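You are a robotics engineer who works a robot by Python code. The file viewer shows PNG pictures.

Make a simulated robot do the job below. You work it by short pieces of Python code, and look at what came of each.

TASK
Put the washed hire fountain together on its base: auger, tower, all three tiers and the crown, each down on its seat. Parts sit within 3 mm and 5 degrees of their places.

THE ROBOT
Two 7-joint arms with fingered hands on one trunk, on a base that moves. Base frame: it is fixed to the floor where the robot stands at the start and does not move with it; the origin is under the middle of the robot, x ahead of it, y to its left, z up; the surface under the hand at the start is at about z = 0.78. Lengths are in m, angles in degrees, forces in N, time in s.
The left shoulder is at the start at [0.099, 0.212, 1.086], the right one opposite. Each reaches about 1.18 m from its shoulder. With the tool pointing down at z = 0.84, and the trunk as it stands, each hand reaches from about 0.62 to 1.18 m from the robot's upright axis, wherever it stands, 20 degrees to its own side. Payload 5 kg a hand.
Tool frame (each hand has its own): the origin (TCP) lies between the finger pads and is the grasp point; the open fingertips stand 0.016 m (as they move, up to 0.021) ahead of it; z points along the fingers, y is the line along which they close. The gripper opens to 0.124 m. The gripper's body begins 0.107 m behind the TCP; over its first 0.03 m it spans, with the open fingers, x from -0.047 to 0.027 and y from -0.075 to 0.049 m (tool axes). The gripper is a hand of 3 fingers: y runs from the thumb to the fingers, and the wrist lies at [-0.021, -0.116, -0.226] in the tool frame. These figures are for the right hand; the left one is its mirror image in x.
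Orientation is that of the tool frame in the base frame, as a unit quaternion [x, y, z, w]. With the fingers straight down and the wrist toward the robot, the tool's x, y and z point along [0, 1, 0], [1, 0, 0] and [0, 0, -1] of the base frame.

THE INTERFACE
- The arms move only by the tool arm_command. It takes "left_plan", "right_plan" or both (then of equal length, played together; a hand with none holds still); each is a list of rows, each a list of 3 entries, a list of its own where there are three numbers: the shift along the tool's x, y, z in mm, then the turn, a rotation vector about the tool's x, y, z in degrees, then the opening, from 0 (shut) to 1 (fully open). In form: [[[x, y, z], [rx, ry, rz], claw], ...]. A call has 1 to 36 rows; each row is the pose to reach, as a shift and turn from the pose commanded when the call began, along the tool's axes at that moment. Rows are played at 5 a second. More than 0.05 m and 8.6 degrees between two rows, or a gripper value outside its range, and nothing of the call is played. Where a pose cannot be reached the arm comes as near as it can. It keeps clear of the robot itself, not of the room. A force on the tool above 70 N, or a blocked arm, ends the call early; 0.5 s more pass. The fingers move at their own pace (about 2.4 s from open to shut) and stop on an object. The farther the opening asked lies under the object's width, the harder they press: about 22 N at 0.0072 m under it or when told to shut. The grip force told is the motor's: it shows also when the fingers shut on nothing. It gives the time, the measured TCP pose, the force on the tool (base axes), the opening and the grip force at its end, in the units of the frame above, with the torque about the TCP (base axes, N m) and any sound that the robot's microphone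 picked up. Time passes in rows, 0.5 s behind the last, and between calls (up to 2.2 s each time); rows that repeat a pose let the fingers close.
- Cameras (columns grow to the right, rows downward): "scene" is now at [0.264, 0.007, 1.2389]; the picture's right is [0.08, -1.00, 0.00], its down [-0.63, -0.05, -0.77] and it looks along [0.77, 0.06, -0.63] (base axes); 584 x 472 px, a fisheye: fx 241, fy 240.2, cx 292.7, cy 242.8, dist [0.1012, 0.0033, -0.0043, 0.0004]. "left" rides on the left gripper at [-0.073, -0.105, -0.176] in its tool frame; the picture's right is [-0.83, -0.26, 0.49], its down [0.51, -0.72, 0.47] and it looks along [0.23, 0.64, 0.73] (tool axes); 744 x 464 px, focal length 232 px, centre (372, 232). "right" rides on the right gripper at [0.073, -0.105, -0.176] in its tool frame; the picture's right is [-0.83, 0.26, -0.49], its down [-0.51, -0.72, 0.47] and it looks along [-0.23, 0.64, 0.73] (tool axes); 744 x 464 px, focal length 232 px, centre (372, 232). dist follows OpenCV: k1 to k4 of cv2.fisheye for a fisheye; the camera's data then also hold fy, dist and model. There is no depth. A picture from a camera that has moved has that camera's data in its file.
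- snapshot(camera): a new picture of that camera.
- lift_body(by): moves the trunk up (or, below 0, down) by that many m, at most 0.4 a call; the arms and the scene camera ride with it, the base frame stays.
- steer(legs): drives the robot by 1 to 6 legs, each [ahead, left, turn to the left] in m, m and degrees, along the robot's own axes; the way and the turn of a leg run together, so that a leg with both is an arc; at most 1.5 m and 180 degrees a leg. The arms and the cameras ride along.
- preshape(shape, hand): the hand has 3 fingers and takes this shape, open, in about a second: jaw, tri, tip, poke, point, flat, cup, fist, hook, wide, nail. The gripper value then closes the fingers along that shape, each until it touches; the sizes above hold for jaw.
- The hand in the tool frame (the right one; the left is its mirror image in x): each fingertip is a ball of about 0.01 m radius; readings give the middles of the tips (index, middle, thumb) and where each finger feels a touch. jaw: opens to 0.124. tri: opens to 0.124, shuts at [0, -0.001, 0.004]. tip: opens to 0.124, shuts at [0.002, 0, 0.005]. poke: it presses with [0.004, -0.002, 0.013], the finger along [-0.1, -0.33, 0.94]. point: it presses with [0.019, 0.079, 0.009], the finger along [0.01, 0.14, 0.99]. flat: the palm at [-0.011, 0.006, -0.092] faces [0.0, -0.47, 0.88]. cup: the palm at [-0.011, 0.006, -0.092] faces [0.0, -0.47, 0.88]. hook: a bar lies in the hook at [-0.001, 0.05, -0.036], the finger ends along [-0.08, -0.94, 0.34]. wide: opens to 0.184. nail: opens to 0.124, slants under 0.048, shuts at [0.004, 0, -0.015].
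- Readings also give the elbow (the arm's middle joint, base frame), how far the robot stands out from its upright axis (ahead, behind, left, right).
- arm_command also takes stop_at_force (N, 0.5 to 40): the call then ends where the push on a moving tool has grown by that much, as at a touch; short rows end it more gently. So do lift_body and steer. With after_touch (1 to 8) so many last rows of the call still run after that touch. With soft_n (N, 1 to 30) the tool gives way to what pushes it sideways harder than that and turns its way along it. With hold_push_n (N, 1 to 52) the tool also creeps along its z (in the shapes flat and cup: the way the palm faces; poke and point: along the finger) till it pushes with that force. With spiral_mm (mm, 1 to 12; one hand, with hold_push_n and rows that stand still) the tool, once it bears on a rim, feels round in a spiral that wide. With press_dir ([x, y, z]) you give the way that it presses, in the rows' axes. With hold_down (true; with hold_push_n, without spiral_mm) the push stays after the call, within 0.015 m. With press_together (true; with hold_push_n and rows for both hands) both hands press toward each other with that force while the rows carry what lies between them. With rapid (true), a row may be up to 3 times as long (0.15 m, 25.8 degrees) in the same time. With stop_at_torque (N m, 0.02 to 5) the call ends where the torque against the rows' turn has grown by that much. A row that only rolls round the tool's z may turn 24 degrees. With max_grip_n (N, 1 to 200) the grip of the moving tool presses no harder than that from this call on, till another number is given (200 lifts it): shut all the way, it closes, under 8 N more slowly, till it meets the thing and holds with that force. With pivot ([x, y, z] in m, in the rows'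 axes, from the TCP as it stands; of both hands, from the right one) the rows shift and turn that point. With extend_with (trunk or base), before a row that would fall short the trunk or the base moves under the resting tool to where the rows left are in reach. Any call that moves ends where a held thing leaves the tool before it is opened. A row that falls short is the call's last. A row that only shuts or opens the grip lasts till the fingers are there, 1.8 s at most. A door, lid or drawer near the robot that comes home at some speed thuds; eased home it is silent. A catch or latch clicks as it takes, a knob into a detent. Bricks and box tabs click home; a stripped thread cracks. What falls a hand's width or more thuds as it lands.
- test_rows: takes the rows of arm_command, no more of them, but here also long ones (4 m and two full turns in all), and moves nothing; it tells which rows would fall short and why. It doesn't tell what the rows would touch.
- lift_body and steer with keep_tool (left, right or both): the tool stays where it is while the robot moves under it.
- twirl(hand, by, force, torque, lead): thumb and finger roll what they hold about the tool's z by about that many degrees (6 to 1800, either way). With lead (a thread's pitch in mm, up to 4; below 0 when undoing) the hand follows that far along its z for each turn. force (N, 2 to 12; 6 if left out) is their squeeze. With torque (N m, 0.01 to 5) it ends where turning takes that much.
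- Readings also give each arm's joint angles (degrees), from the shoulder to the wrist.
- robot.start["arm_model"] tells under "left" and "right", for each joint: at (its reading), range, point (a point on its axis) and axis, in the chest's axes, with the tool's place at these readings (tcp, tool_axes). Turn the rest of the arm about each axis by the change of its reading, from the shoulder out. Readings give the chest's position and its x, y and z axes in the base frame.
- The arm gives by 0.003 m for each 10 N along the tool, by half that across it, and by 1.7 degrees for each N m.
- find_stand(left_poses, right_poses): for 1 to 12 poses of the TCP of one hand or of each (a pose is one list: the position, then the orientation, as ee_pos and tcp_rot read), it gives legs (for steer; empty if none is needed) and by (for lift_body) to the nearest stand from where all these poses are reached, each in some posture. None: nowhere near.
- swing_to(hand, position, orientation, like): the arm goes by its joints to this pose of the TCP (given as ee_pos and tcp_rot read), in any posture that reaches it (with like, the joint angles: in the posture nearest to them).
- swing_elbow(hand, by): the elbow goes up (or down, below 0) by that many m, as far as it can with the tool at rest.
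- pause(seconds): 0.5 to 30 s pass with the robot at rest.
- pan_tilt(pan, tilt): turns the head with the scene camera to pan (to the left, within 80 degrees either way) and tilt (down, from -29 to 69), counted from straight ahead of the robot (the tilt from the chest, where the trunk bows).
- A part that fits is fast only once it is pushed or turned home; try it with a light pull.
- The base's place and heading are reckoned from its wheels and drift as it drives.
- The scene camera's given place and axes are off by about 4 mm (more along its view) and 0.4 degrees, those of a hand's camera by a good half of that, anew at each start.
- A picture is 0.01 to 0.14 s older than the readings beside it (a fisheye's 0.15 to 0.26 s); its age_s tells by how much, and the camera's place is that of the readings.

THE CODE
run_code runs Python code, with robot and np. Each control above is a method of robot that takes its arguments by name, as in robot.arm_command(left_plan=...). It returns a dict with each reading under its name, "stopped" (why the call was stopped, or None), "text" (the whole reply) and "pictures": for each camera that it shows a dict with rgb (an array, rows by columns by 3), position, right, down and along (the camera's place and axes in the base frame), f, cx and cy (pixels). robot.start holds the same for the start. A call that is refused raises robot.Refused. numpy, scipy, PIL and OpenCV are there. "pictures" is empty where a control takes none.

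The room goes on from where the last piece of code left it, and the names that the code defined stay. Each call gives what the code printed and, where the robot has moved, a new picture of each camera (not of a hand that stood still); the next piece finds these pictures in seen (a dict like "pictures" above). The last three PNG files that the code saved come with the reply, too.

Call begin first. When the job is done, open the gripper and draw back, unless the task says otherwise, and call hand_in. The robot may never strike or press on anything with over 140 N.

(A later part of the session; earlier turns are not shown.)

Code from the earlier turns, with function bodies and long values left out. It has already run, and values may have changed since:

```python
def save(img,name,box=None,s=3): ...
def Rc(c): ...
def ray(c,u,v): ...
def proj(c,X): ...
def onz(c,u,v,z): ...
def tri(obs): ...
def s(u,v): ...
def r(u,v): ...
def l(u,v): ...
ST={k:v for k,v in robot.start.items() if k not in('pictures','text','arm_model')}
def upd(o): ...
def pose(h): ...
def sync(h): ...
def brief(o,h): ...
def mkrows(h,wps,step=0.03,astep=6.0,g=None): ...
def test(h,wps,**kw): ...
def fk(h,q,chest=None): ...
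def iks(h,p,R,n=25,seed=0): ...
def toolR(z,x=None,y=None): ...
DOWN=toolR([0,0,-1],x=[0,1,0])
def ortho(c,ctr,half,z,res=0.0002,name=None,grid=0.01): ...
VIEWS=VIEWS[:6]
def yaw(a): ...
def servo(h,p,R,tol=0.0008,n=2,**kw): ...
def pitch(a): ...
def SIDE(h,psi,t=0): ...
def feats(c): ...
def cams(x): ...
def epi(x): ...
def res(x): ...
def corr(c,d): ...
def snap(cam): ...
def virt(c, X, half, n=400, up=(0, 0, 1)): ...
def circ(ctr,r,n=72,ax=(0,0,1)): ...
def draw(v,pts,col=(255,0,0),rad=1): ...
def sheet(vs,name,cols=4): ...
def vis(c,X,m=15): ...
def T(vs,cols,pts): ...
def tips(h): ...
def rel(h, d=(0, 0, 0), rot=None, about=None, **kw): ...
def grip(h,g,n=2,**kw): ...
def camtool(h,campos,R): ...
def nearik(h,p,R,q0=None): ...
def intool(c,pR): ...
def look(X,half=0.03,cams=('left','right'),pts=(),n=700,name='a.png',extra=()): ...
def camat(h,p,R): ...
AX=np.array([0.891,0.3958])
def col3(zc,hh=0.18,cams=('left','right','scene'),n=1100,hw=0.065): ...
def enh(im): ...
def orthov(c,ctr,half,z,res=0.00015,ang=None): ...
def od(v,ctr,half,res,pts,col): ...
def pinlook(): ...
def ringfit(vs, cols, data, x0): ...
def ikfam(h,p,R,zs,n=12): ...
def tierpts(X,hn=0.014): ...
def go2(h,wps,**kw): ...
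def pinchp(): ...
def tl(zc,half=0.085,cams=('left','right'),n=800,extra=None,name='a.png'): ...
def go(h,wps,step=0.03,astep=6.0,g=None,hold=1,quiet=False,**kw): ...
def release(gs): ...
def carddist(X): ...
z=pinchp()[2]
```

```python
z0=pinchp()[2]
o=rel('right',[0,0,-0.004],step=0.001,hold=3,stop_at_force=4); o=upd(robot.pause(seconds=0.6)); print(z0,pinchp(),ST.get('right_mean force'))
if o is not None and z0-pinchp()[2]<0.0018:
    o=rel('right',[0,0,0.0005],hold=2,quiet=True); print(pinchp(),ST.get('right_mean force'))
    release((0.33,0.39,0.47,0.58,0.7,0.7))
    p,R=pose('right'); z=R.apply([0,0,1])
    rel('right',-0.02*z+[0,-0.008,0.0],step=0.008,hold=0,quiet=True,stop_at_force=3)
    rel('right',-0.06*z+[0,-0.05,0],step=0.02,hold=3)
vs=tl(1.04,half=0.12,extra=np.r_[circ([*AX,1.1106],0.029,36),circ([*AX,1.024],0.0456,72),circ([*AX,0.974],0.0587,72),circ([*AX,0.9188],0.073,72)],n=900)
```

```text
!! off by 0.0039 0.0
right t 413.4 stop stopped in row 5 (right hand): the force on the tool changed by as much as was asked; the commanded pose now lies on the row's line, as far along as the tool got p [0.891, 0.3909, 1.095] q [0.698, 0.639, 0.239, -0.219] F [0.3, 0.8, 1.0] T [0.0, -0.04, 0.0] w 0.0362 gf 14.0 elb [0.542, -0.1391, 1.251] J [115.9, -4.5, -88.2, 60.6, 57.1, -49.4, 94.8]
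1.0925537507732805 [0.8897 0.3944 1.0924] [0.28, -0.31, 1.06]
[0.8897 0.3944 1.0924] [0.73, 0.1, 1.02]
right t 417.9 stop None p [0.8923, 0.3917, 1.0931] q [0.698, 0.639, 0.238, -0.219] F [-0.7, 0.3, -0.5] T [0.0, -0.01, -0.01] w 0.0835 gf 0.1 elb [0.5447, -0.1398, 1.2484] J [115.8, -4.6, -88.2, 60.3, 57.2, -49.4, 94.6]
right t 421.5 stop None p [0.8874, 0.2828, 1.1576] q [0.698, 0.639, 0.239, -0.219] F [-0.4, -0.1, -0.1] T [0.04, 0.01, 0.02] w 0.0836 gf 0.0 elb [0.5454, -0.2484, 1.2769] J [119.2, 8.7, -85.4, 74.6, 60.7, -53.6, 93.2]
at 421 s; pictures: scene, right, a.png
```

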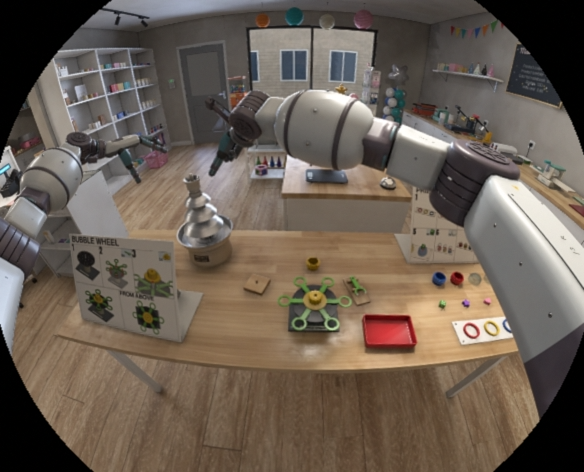

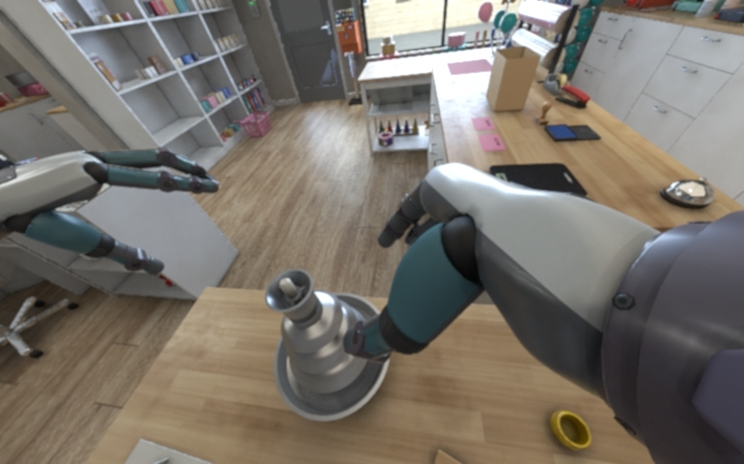

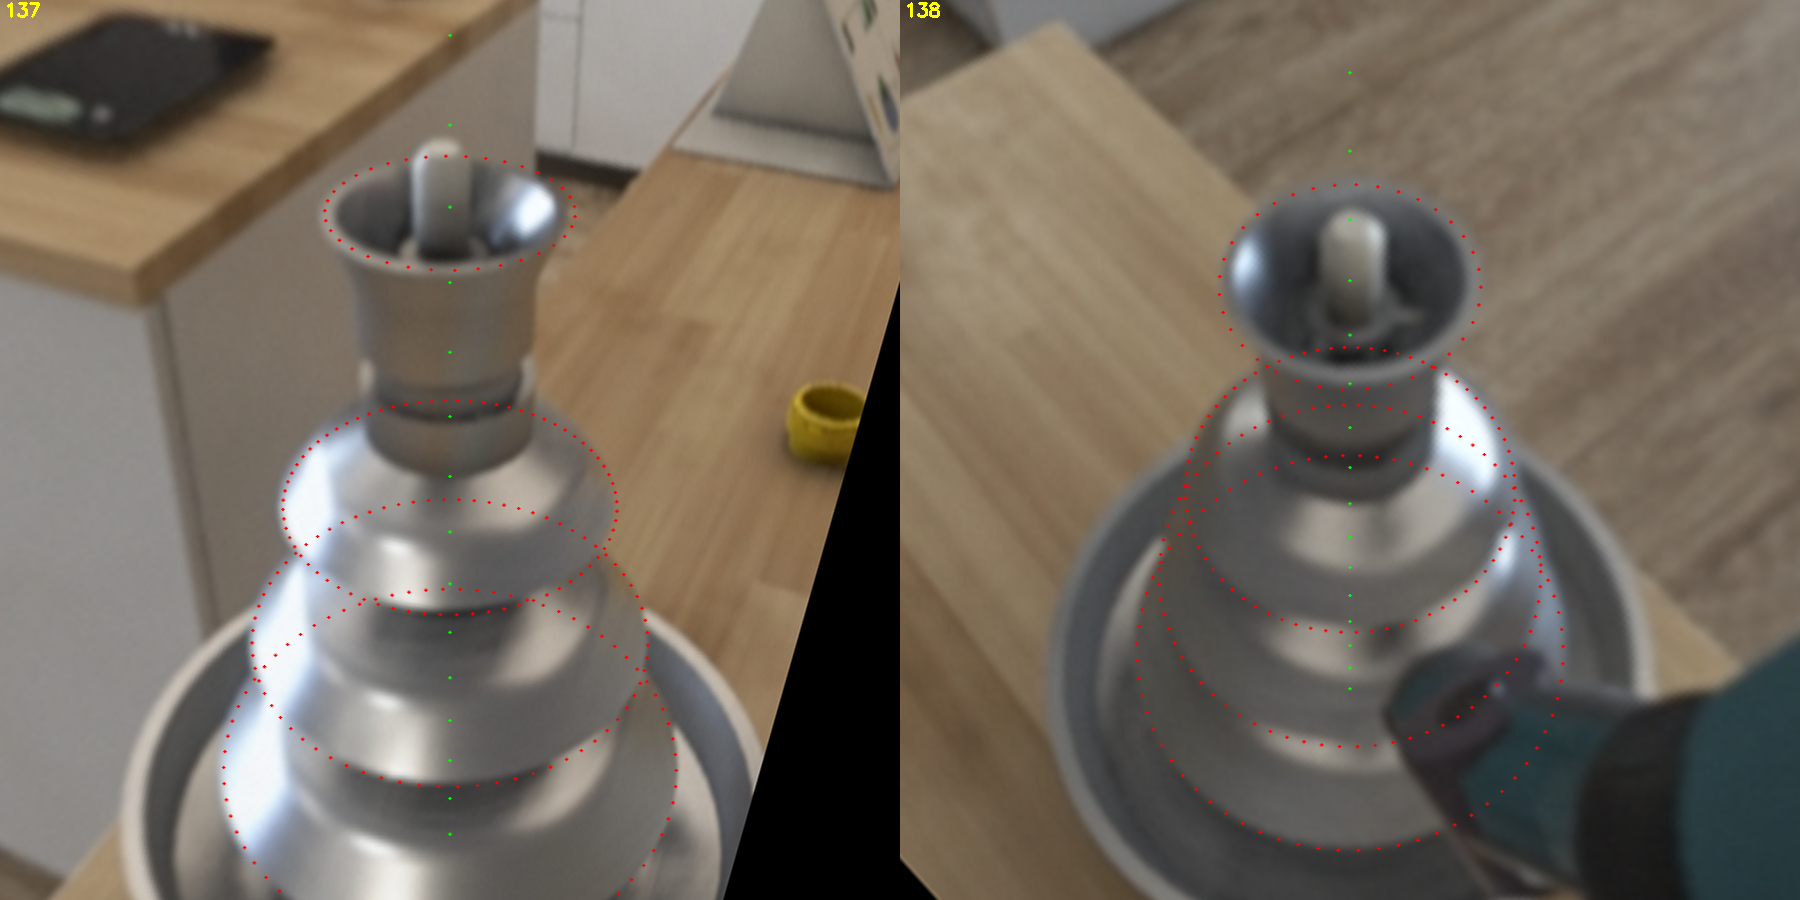

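```python
sync('right'); sync('left')
go('right',[([0.86,0.12,1.12],SIDE('right',70,45)),([0.88,0.08,0.99],SIDE('right',50,30))],hold=3,g=1.0)
cr=snap('right')
go('right',[([0.80,-0.08,1.15],SIDE('right',60,40))],hold=2)
go('left',[([0.90,0.66,1.22],yaw(-35)*pitch(30)*DOWN)],hold=3)
cl=snap('left'); cs=snap('scene')
vs=[virt(c,[*AX,0.97],(0.125,0.2),960) for c in (cr,cl,cs)]
for v in vs: draw(v,np.r_[circ([*AX,1.1106],0.029,24),circ([*AX,1.0245],0.0456,36),circ([*AX,0.974],0.0587,36),circ([*AX,0.9188],0.073,36),[[*AX,1.1265]]],rad=1)
sheet(vs,'a.png',3)
v0=virt(VIEWS[5],[0.8,0,0.8],(0.85,0.36),500); v1=virt(cs,[0.8,0,0.8],(0.85,0.36),500); sheet([v0,v1],'b.png',1)
```

```text
right t 424.3 stop None p [0.8796, 0.0832, 0.9897] q [0.784, 0.366, 0.455, -0.209] F [0.0, -0.6, 0.5] T [-0.03, 0.03, 0.0] w 0.111 gf 0.0 elb [0.4826, -0.4043, 1.1017] J [96.0, 28.1, -84.3, 99.6, 7.4, -63.9, 149.7]
right t 426.8 stop None p [0.8016, -0.0779, 1.1523] q [0.785, 0.453, 0.367, -0.21] F [1.2, 0.0, -0.5] T [0.0, 0.0, 0.0] w 0.111 gf 0.2 elb [0.3957, -0.5677, 1.2349] J [112.6, 51.8, -81.7, 117.5, 41.0, -60.3, 124.9]
left t 428.7 stop None p [0.8995, 0.6607, 1.2194] q [0.855, 0.447, 0.121, 0.231] F [-0.3, -0.2, -0.5] T [-0.01, 0.01, -0.01] w 0.1241 gf 0.0 elb [0.358, 0.5938, 1.2478] J [111.6, 56.4, -53.6, 37.1, 119.0, -69.9, -61.1]
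at 429 s; pictures: scene, right, left, a.png, b.png
```

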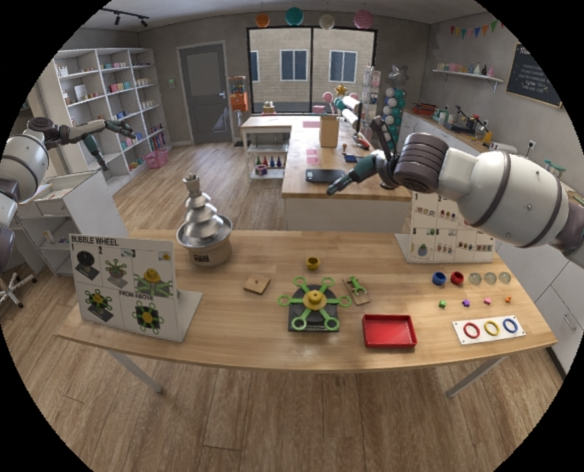

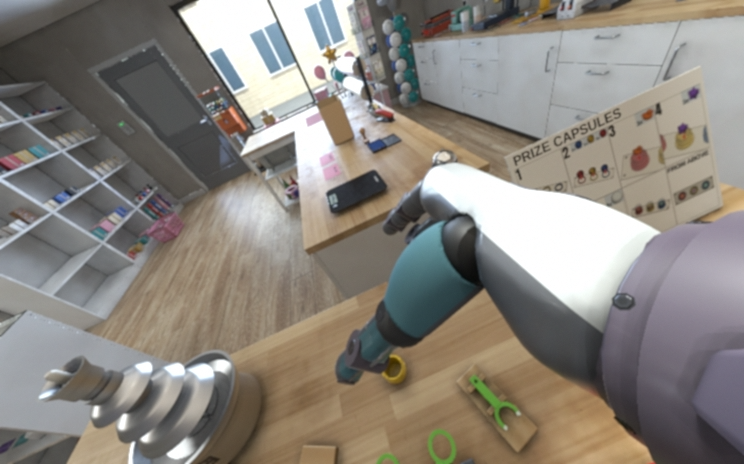

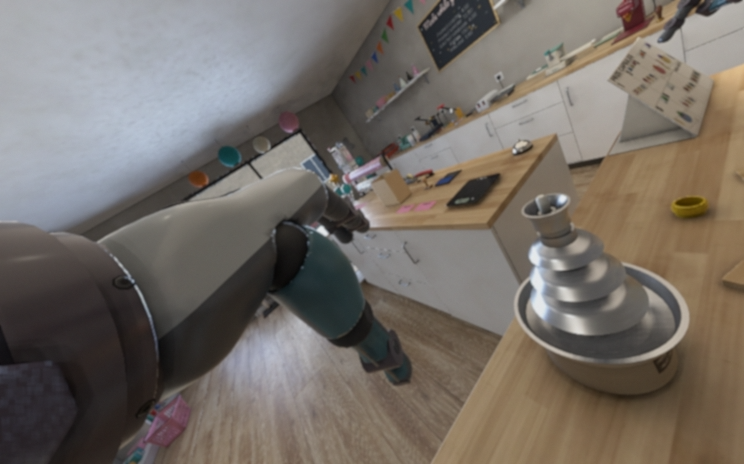

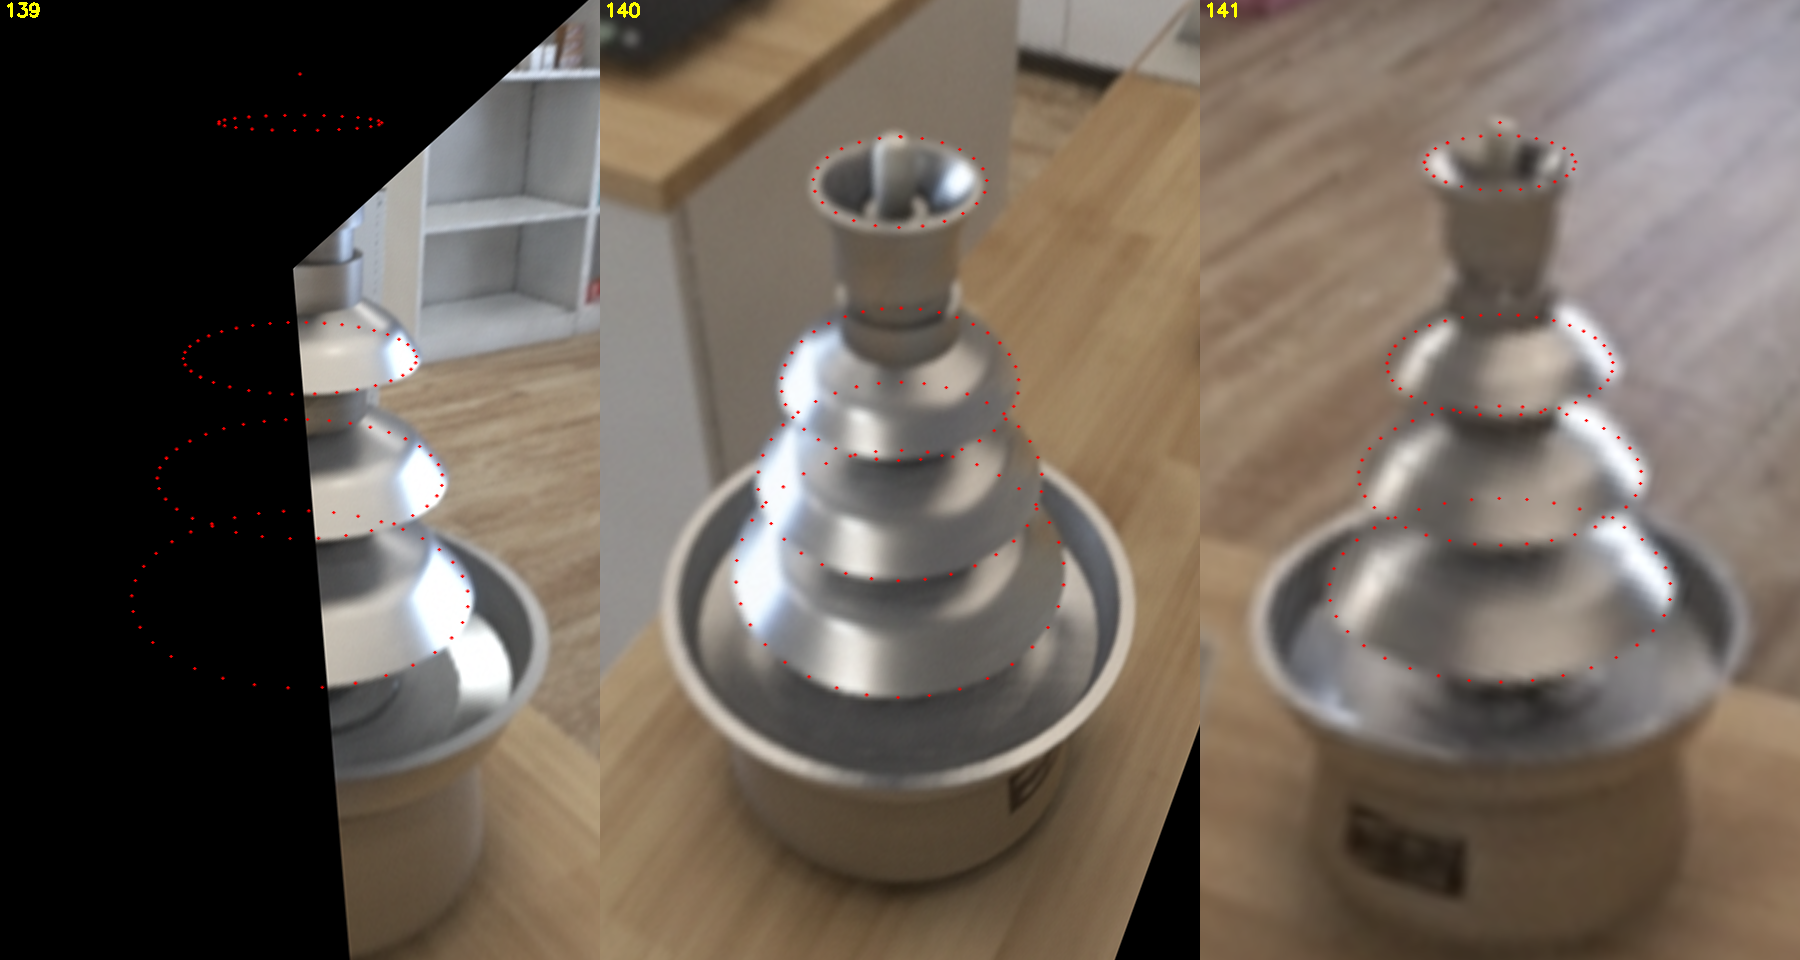

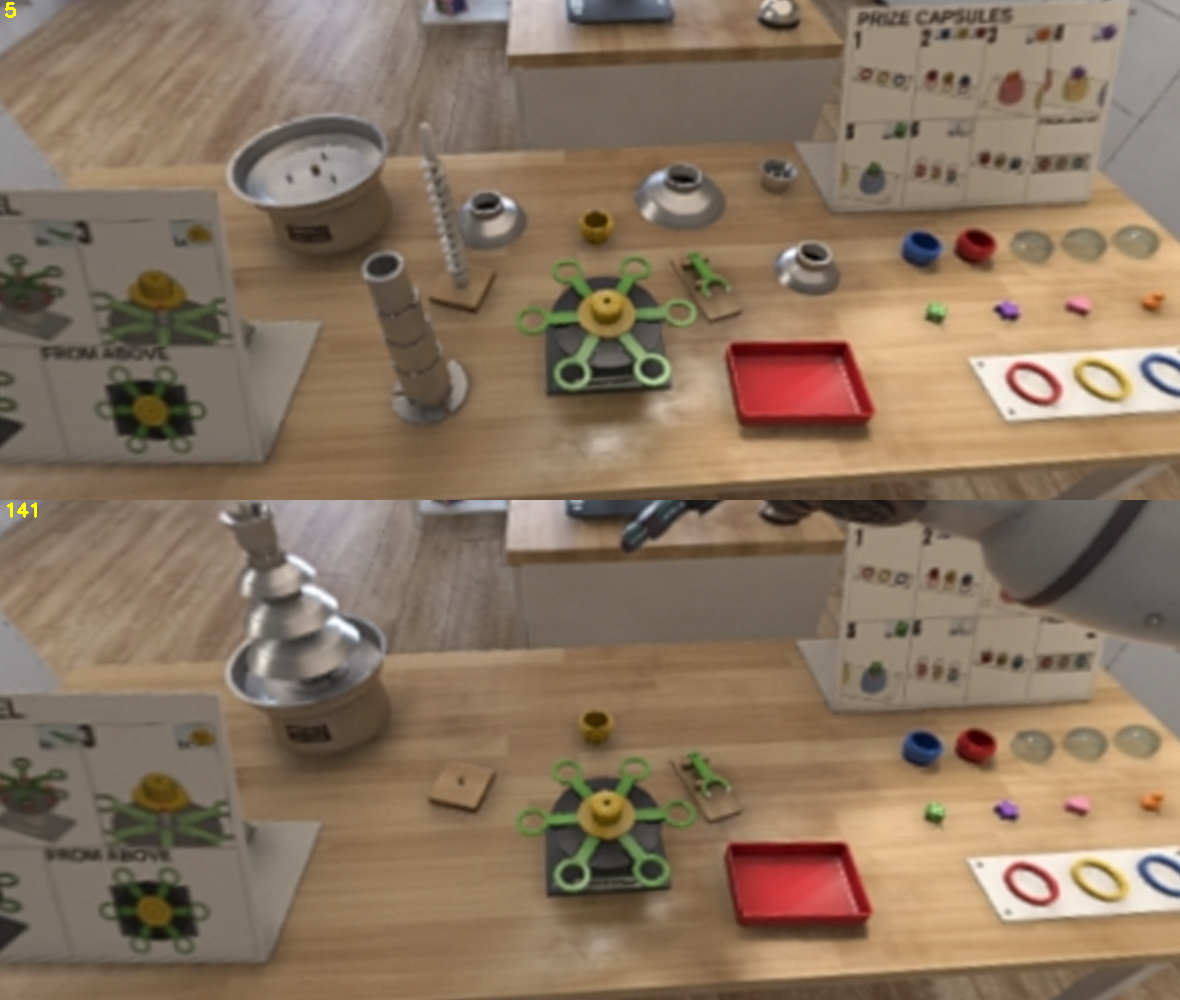

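Request:
hand_in()

```text
Handed in.
```

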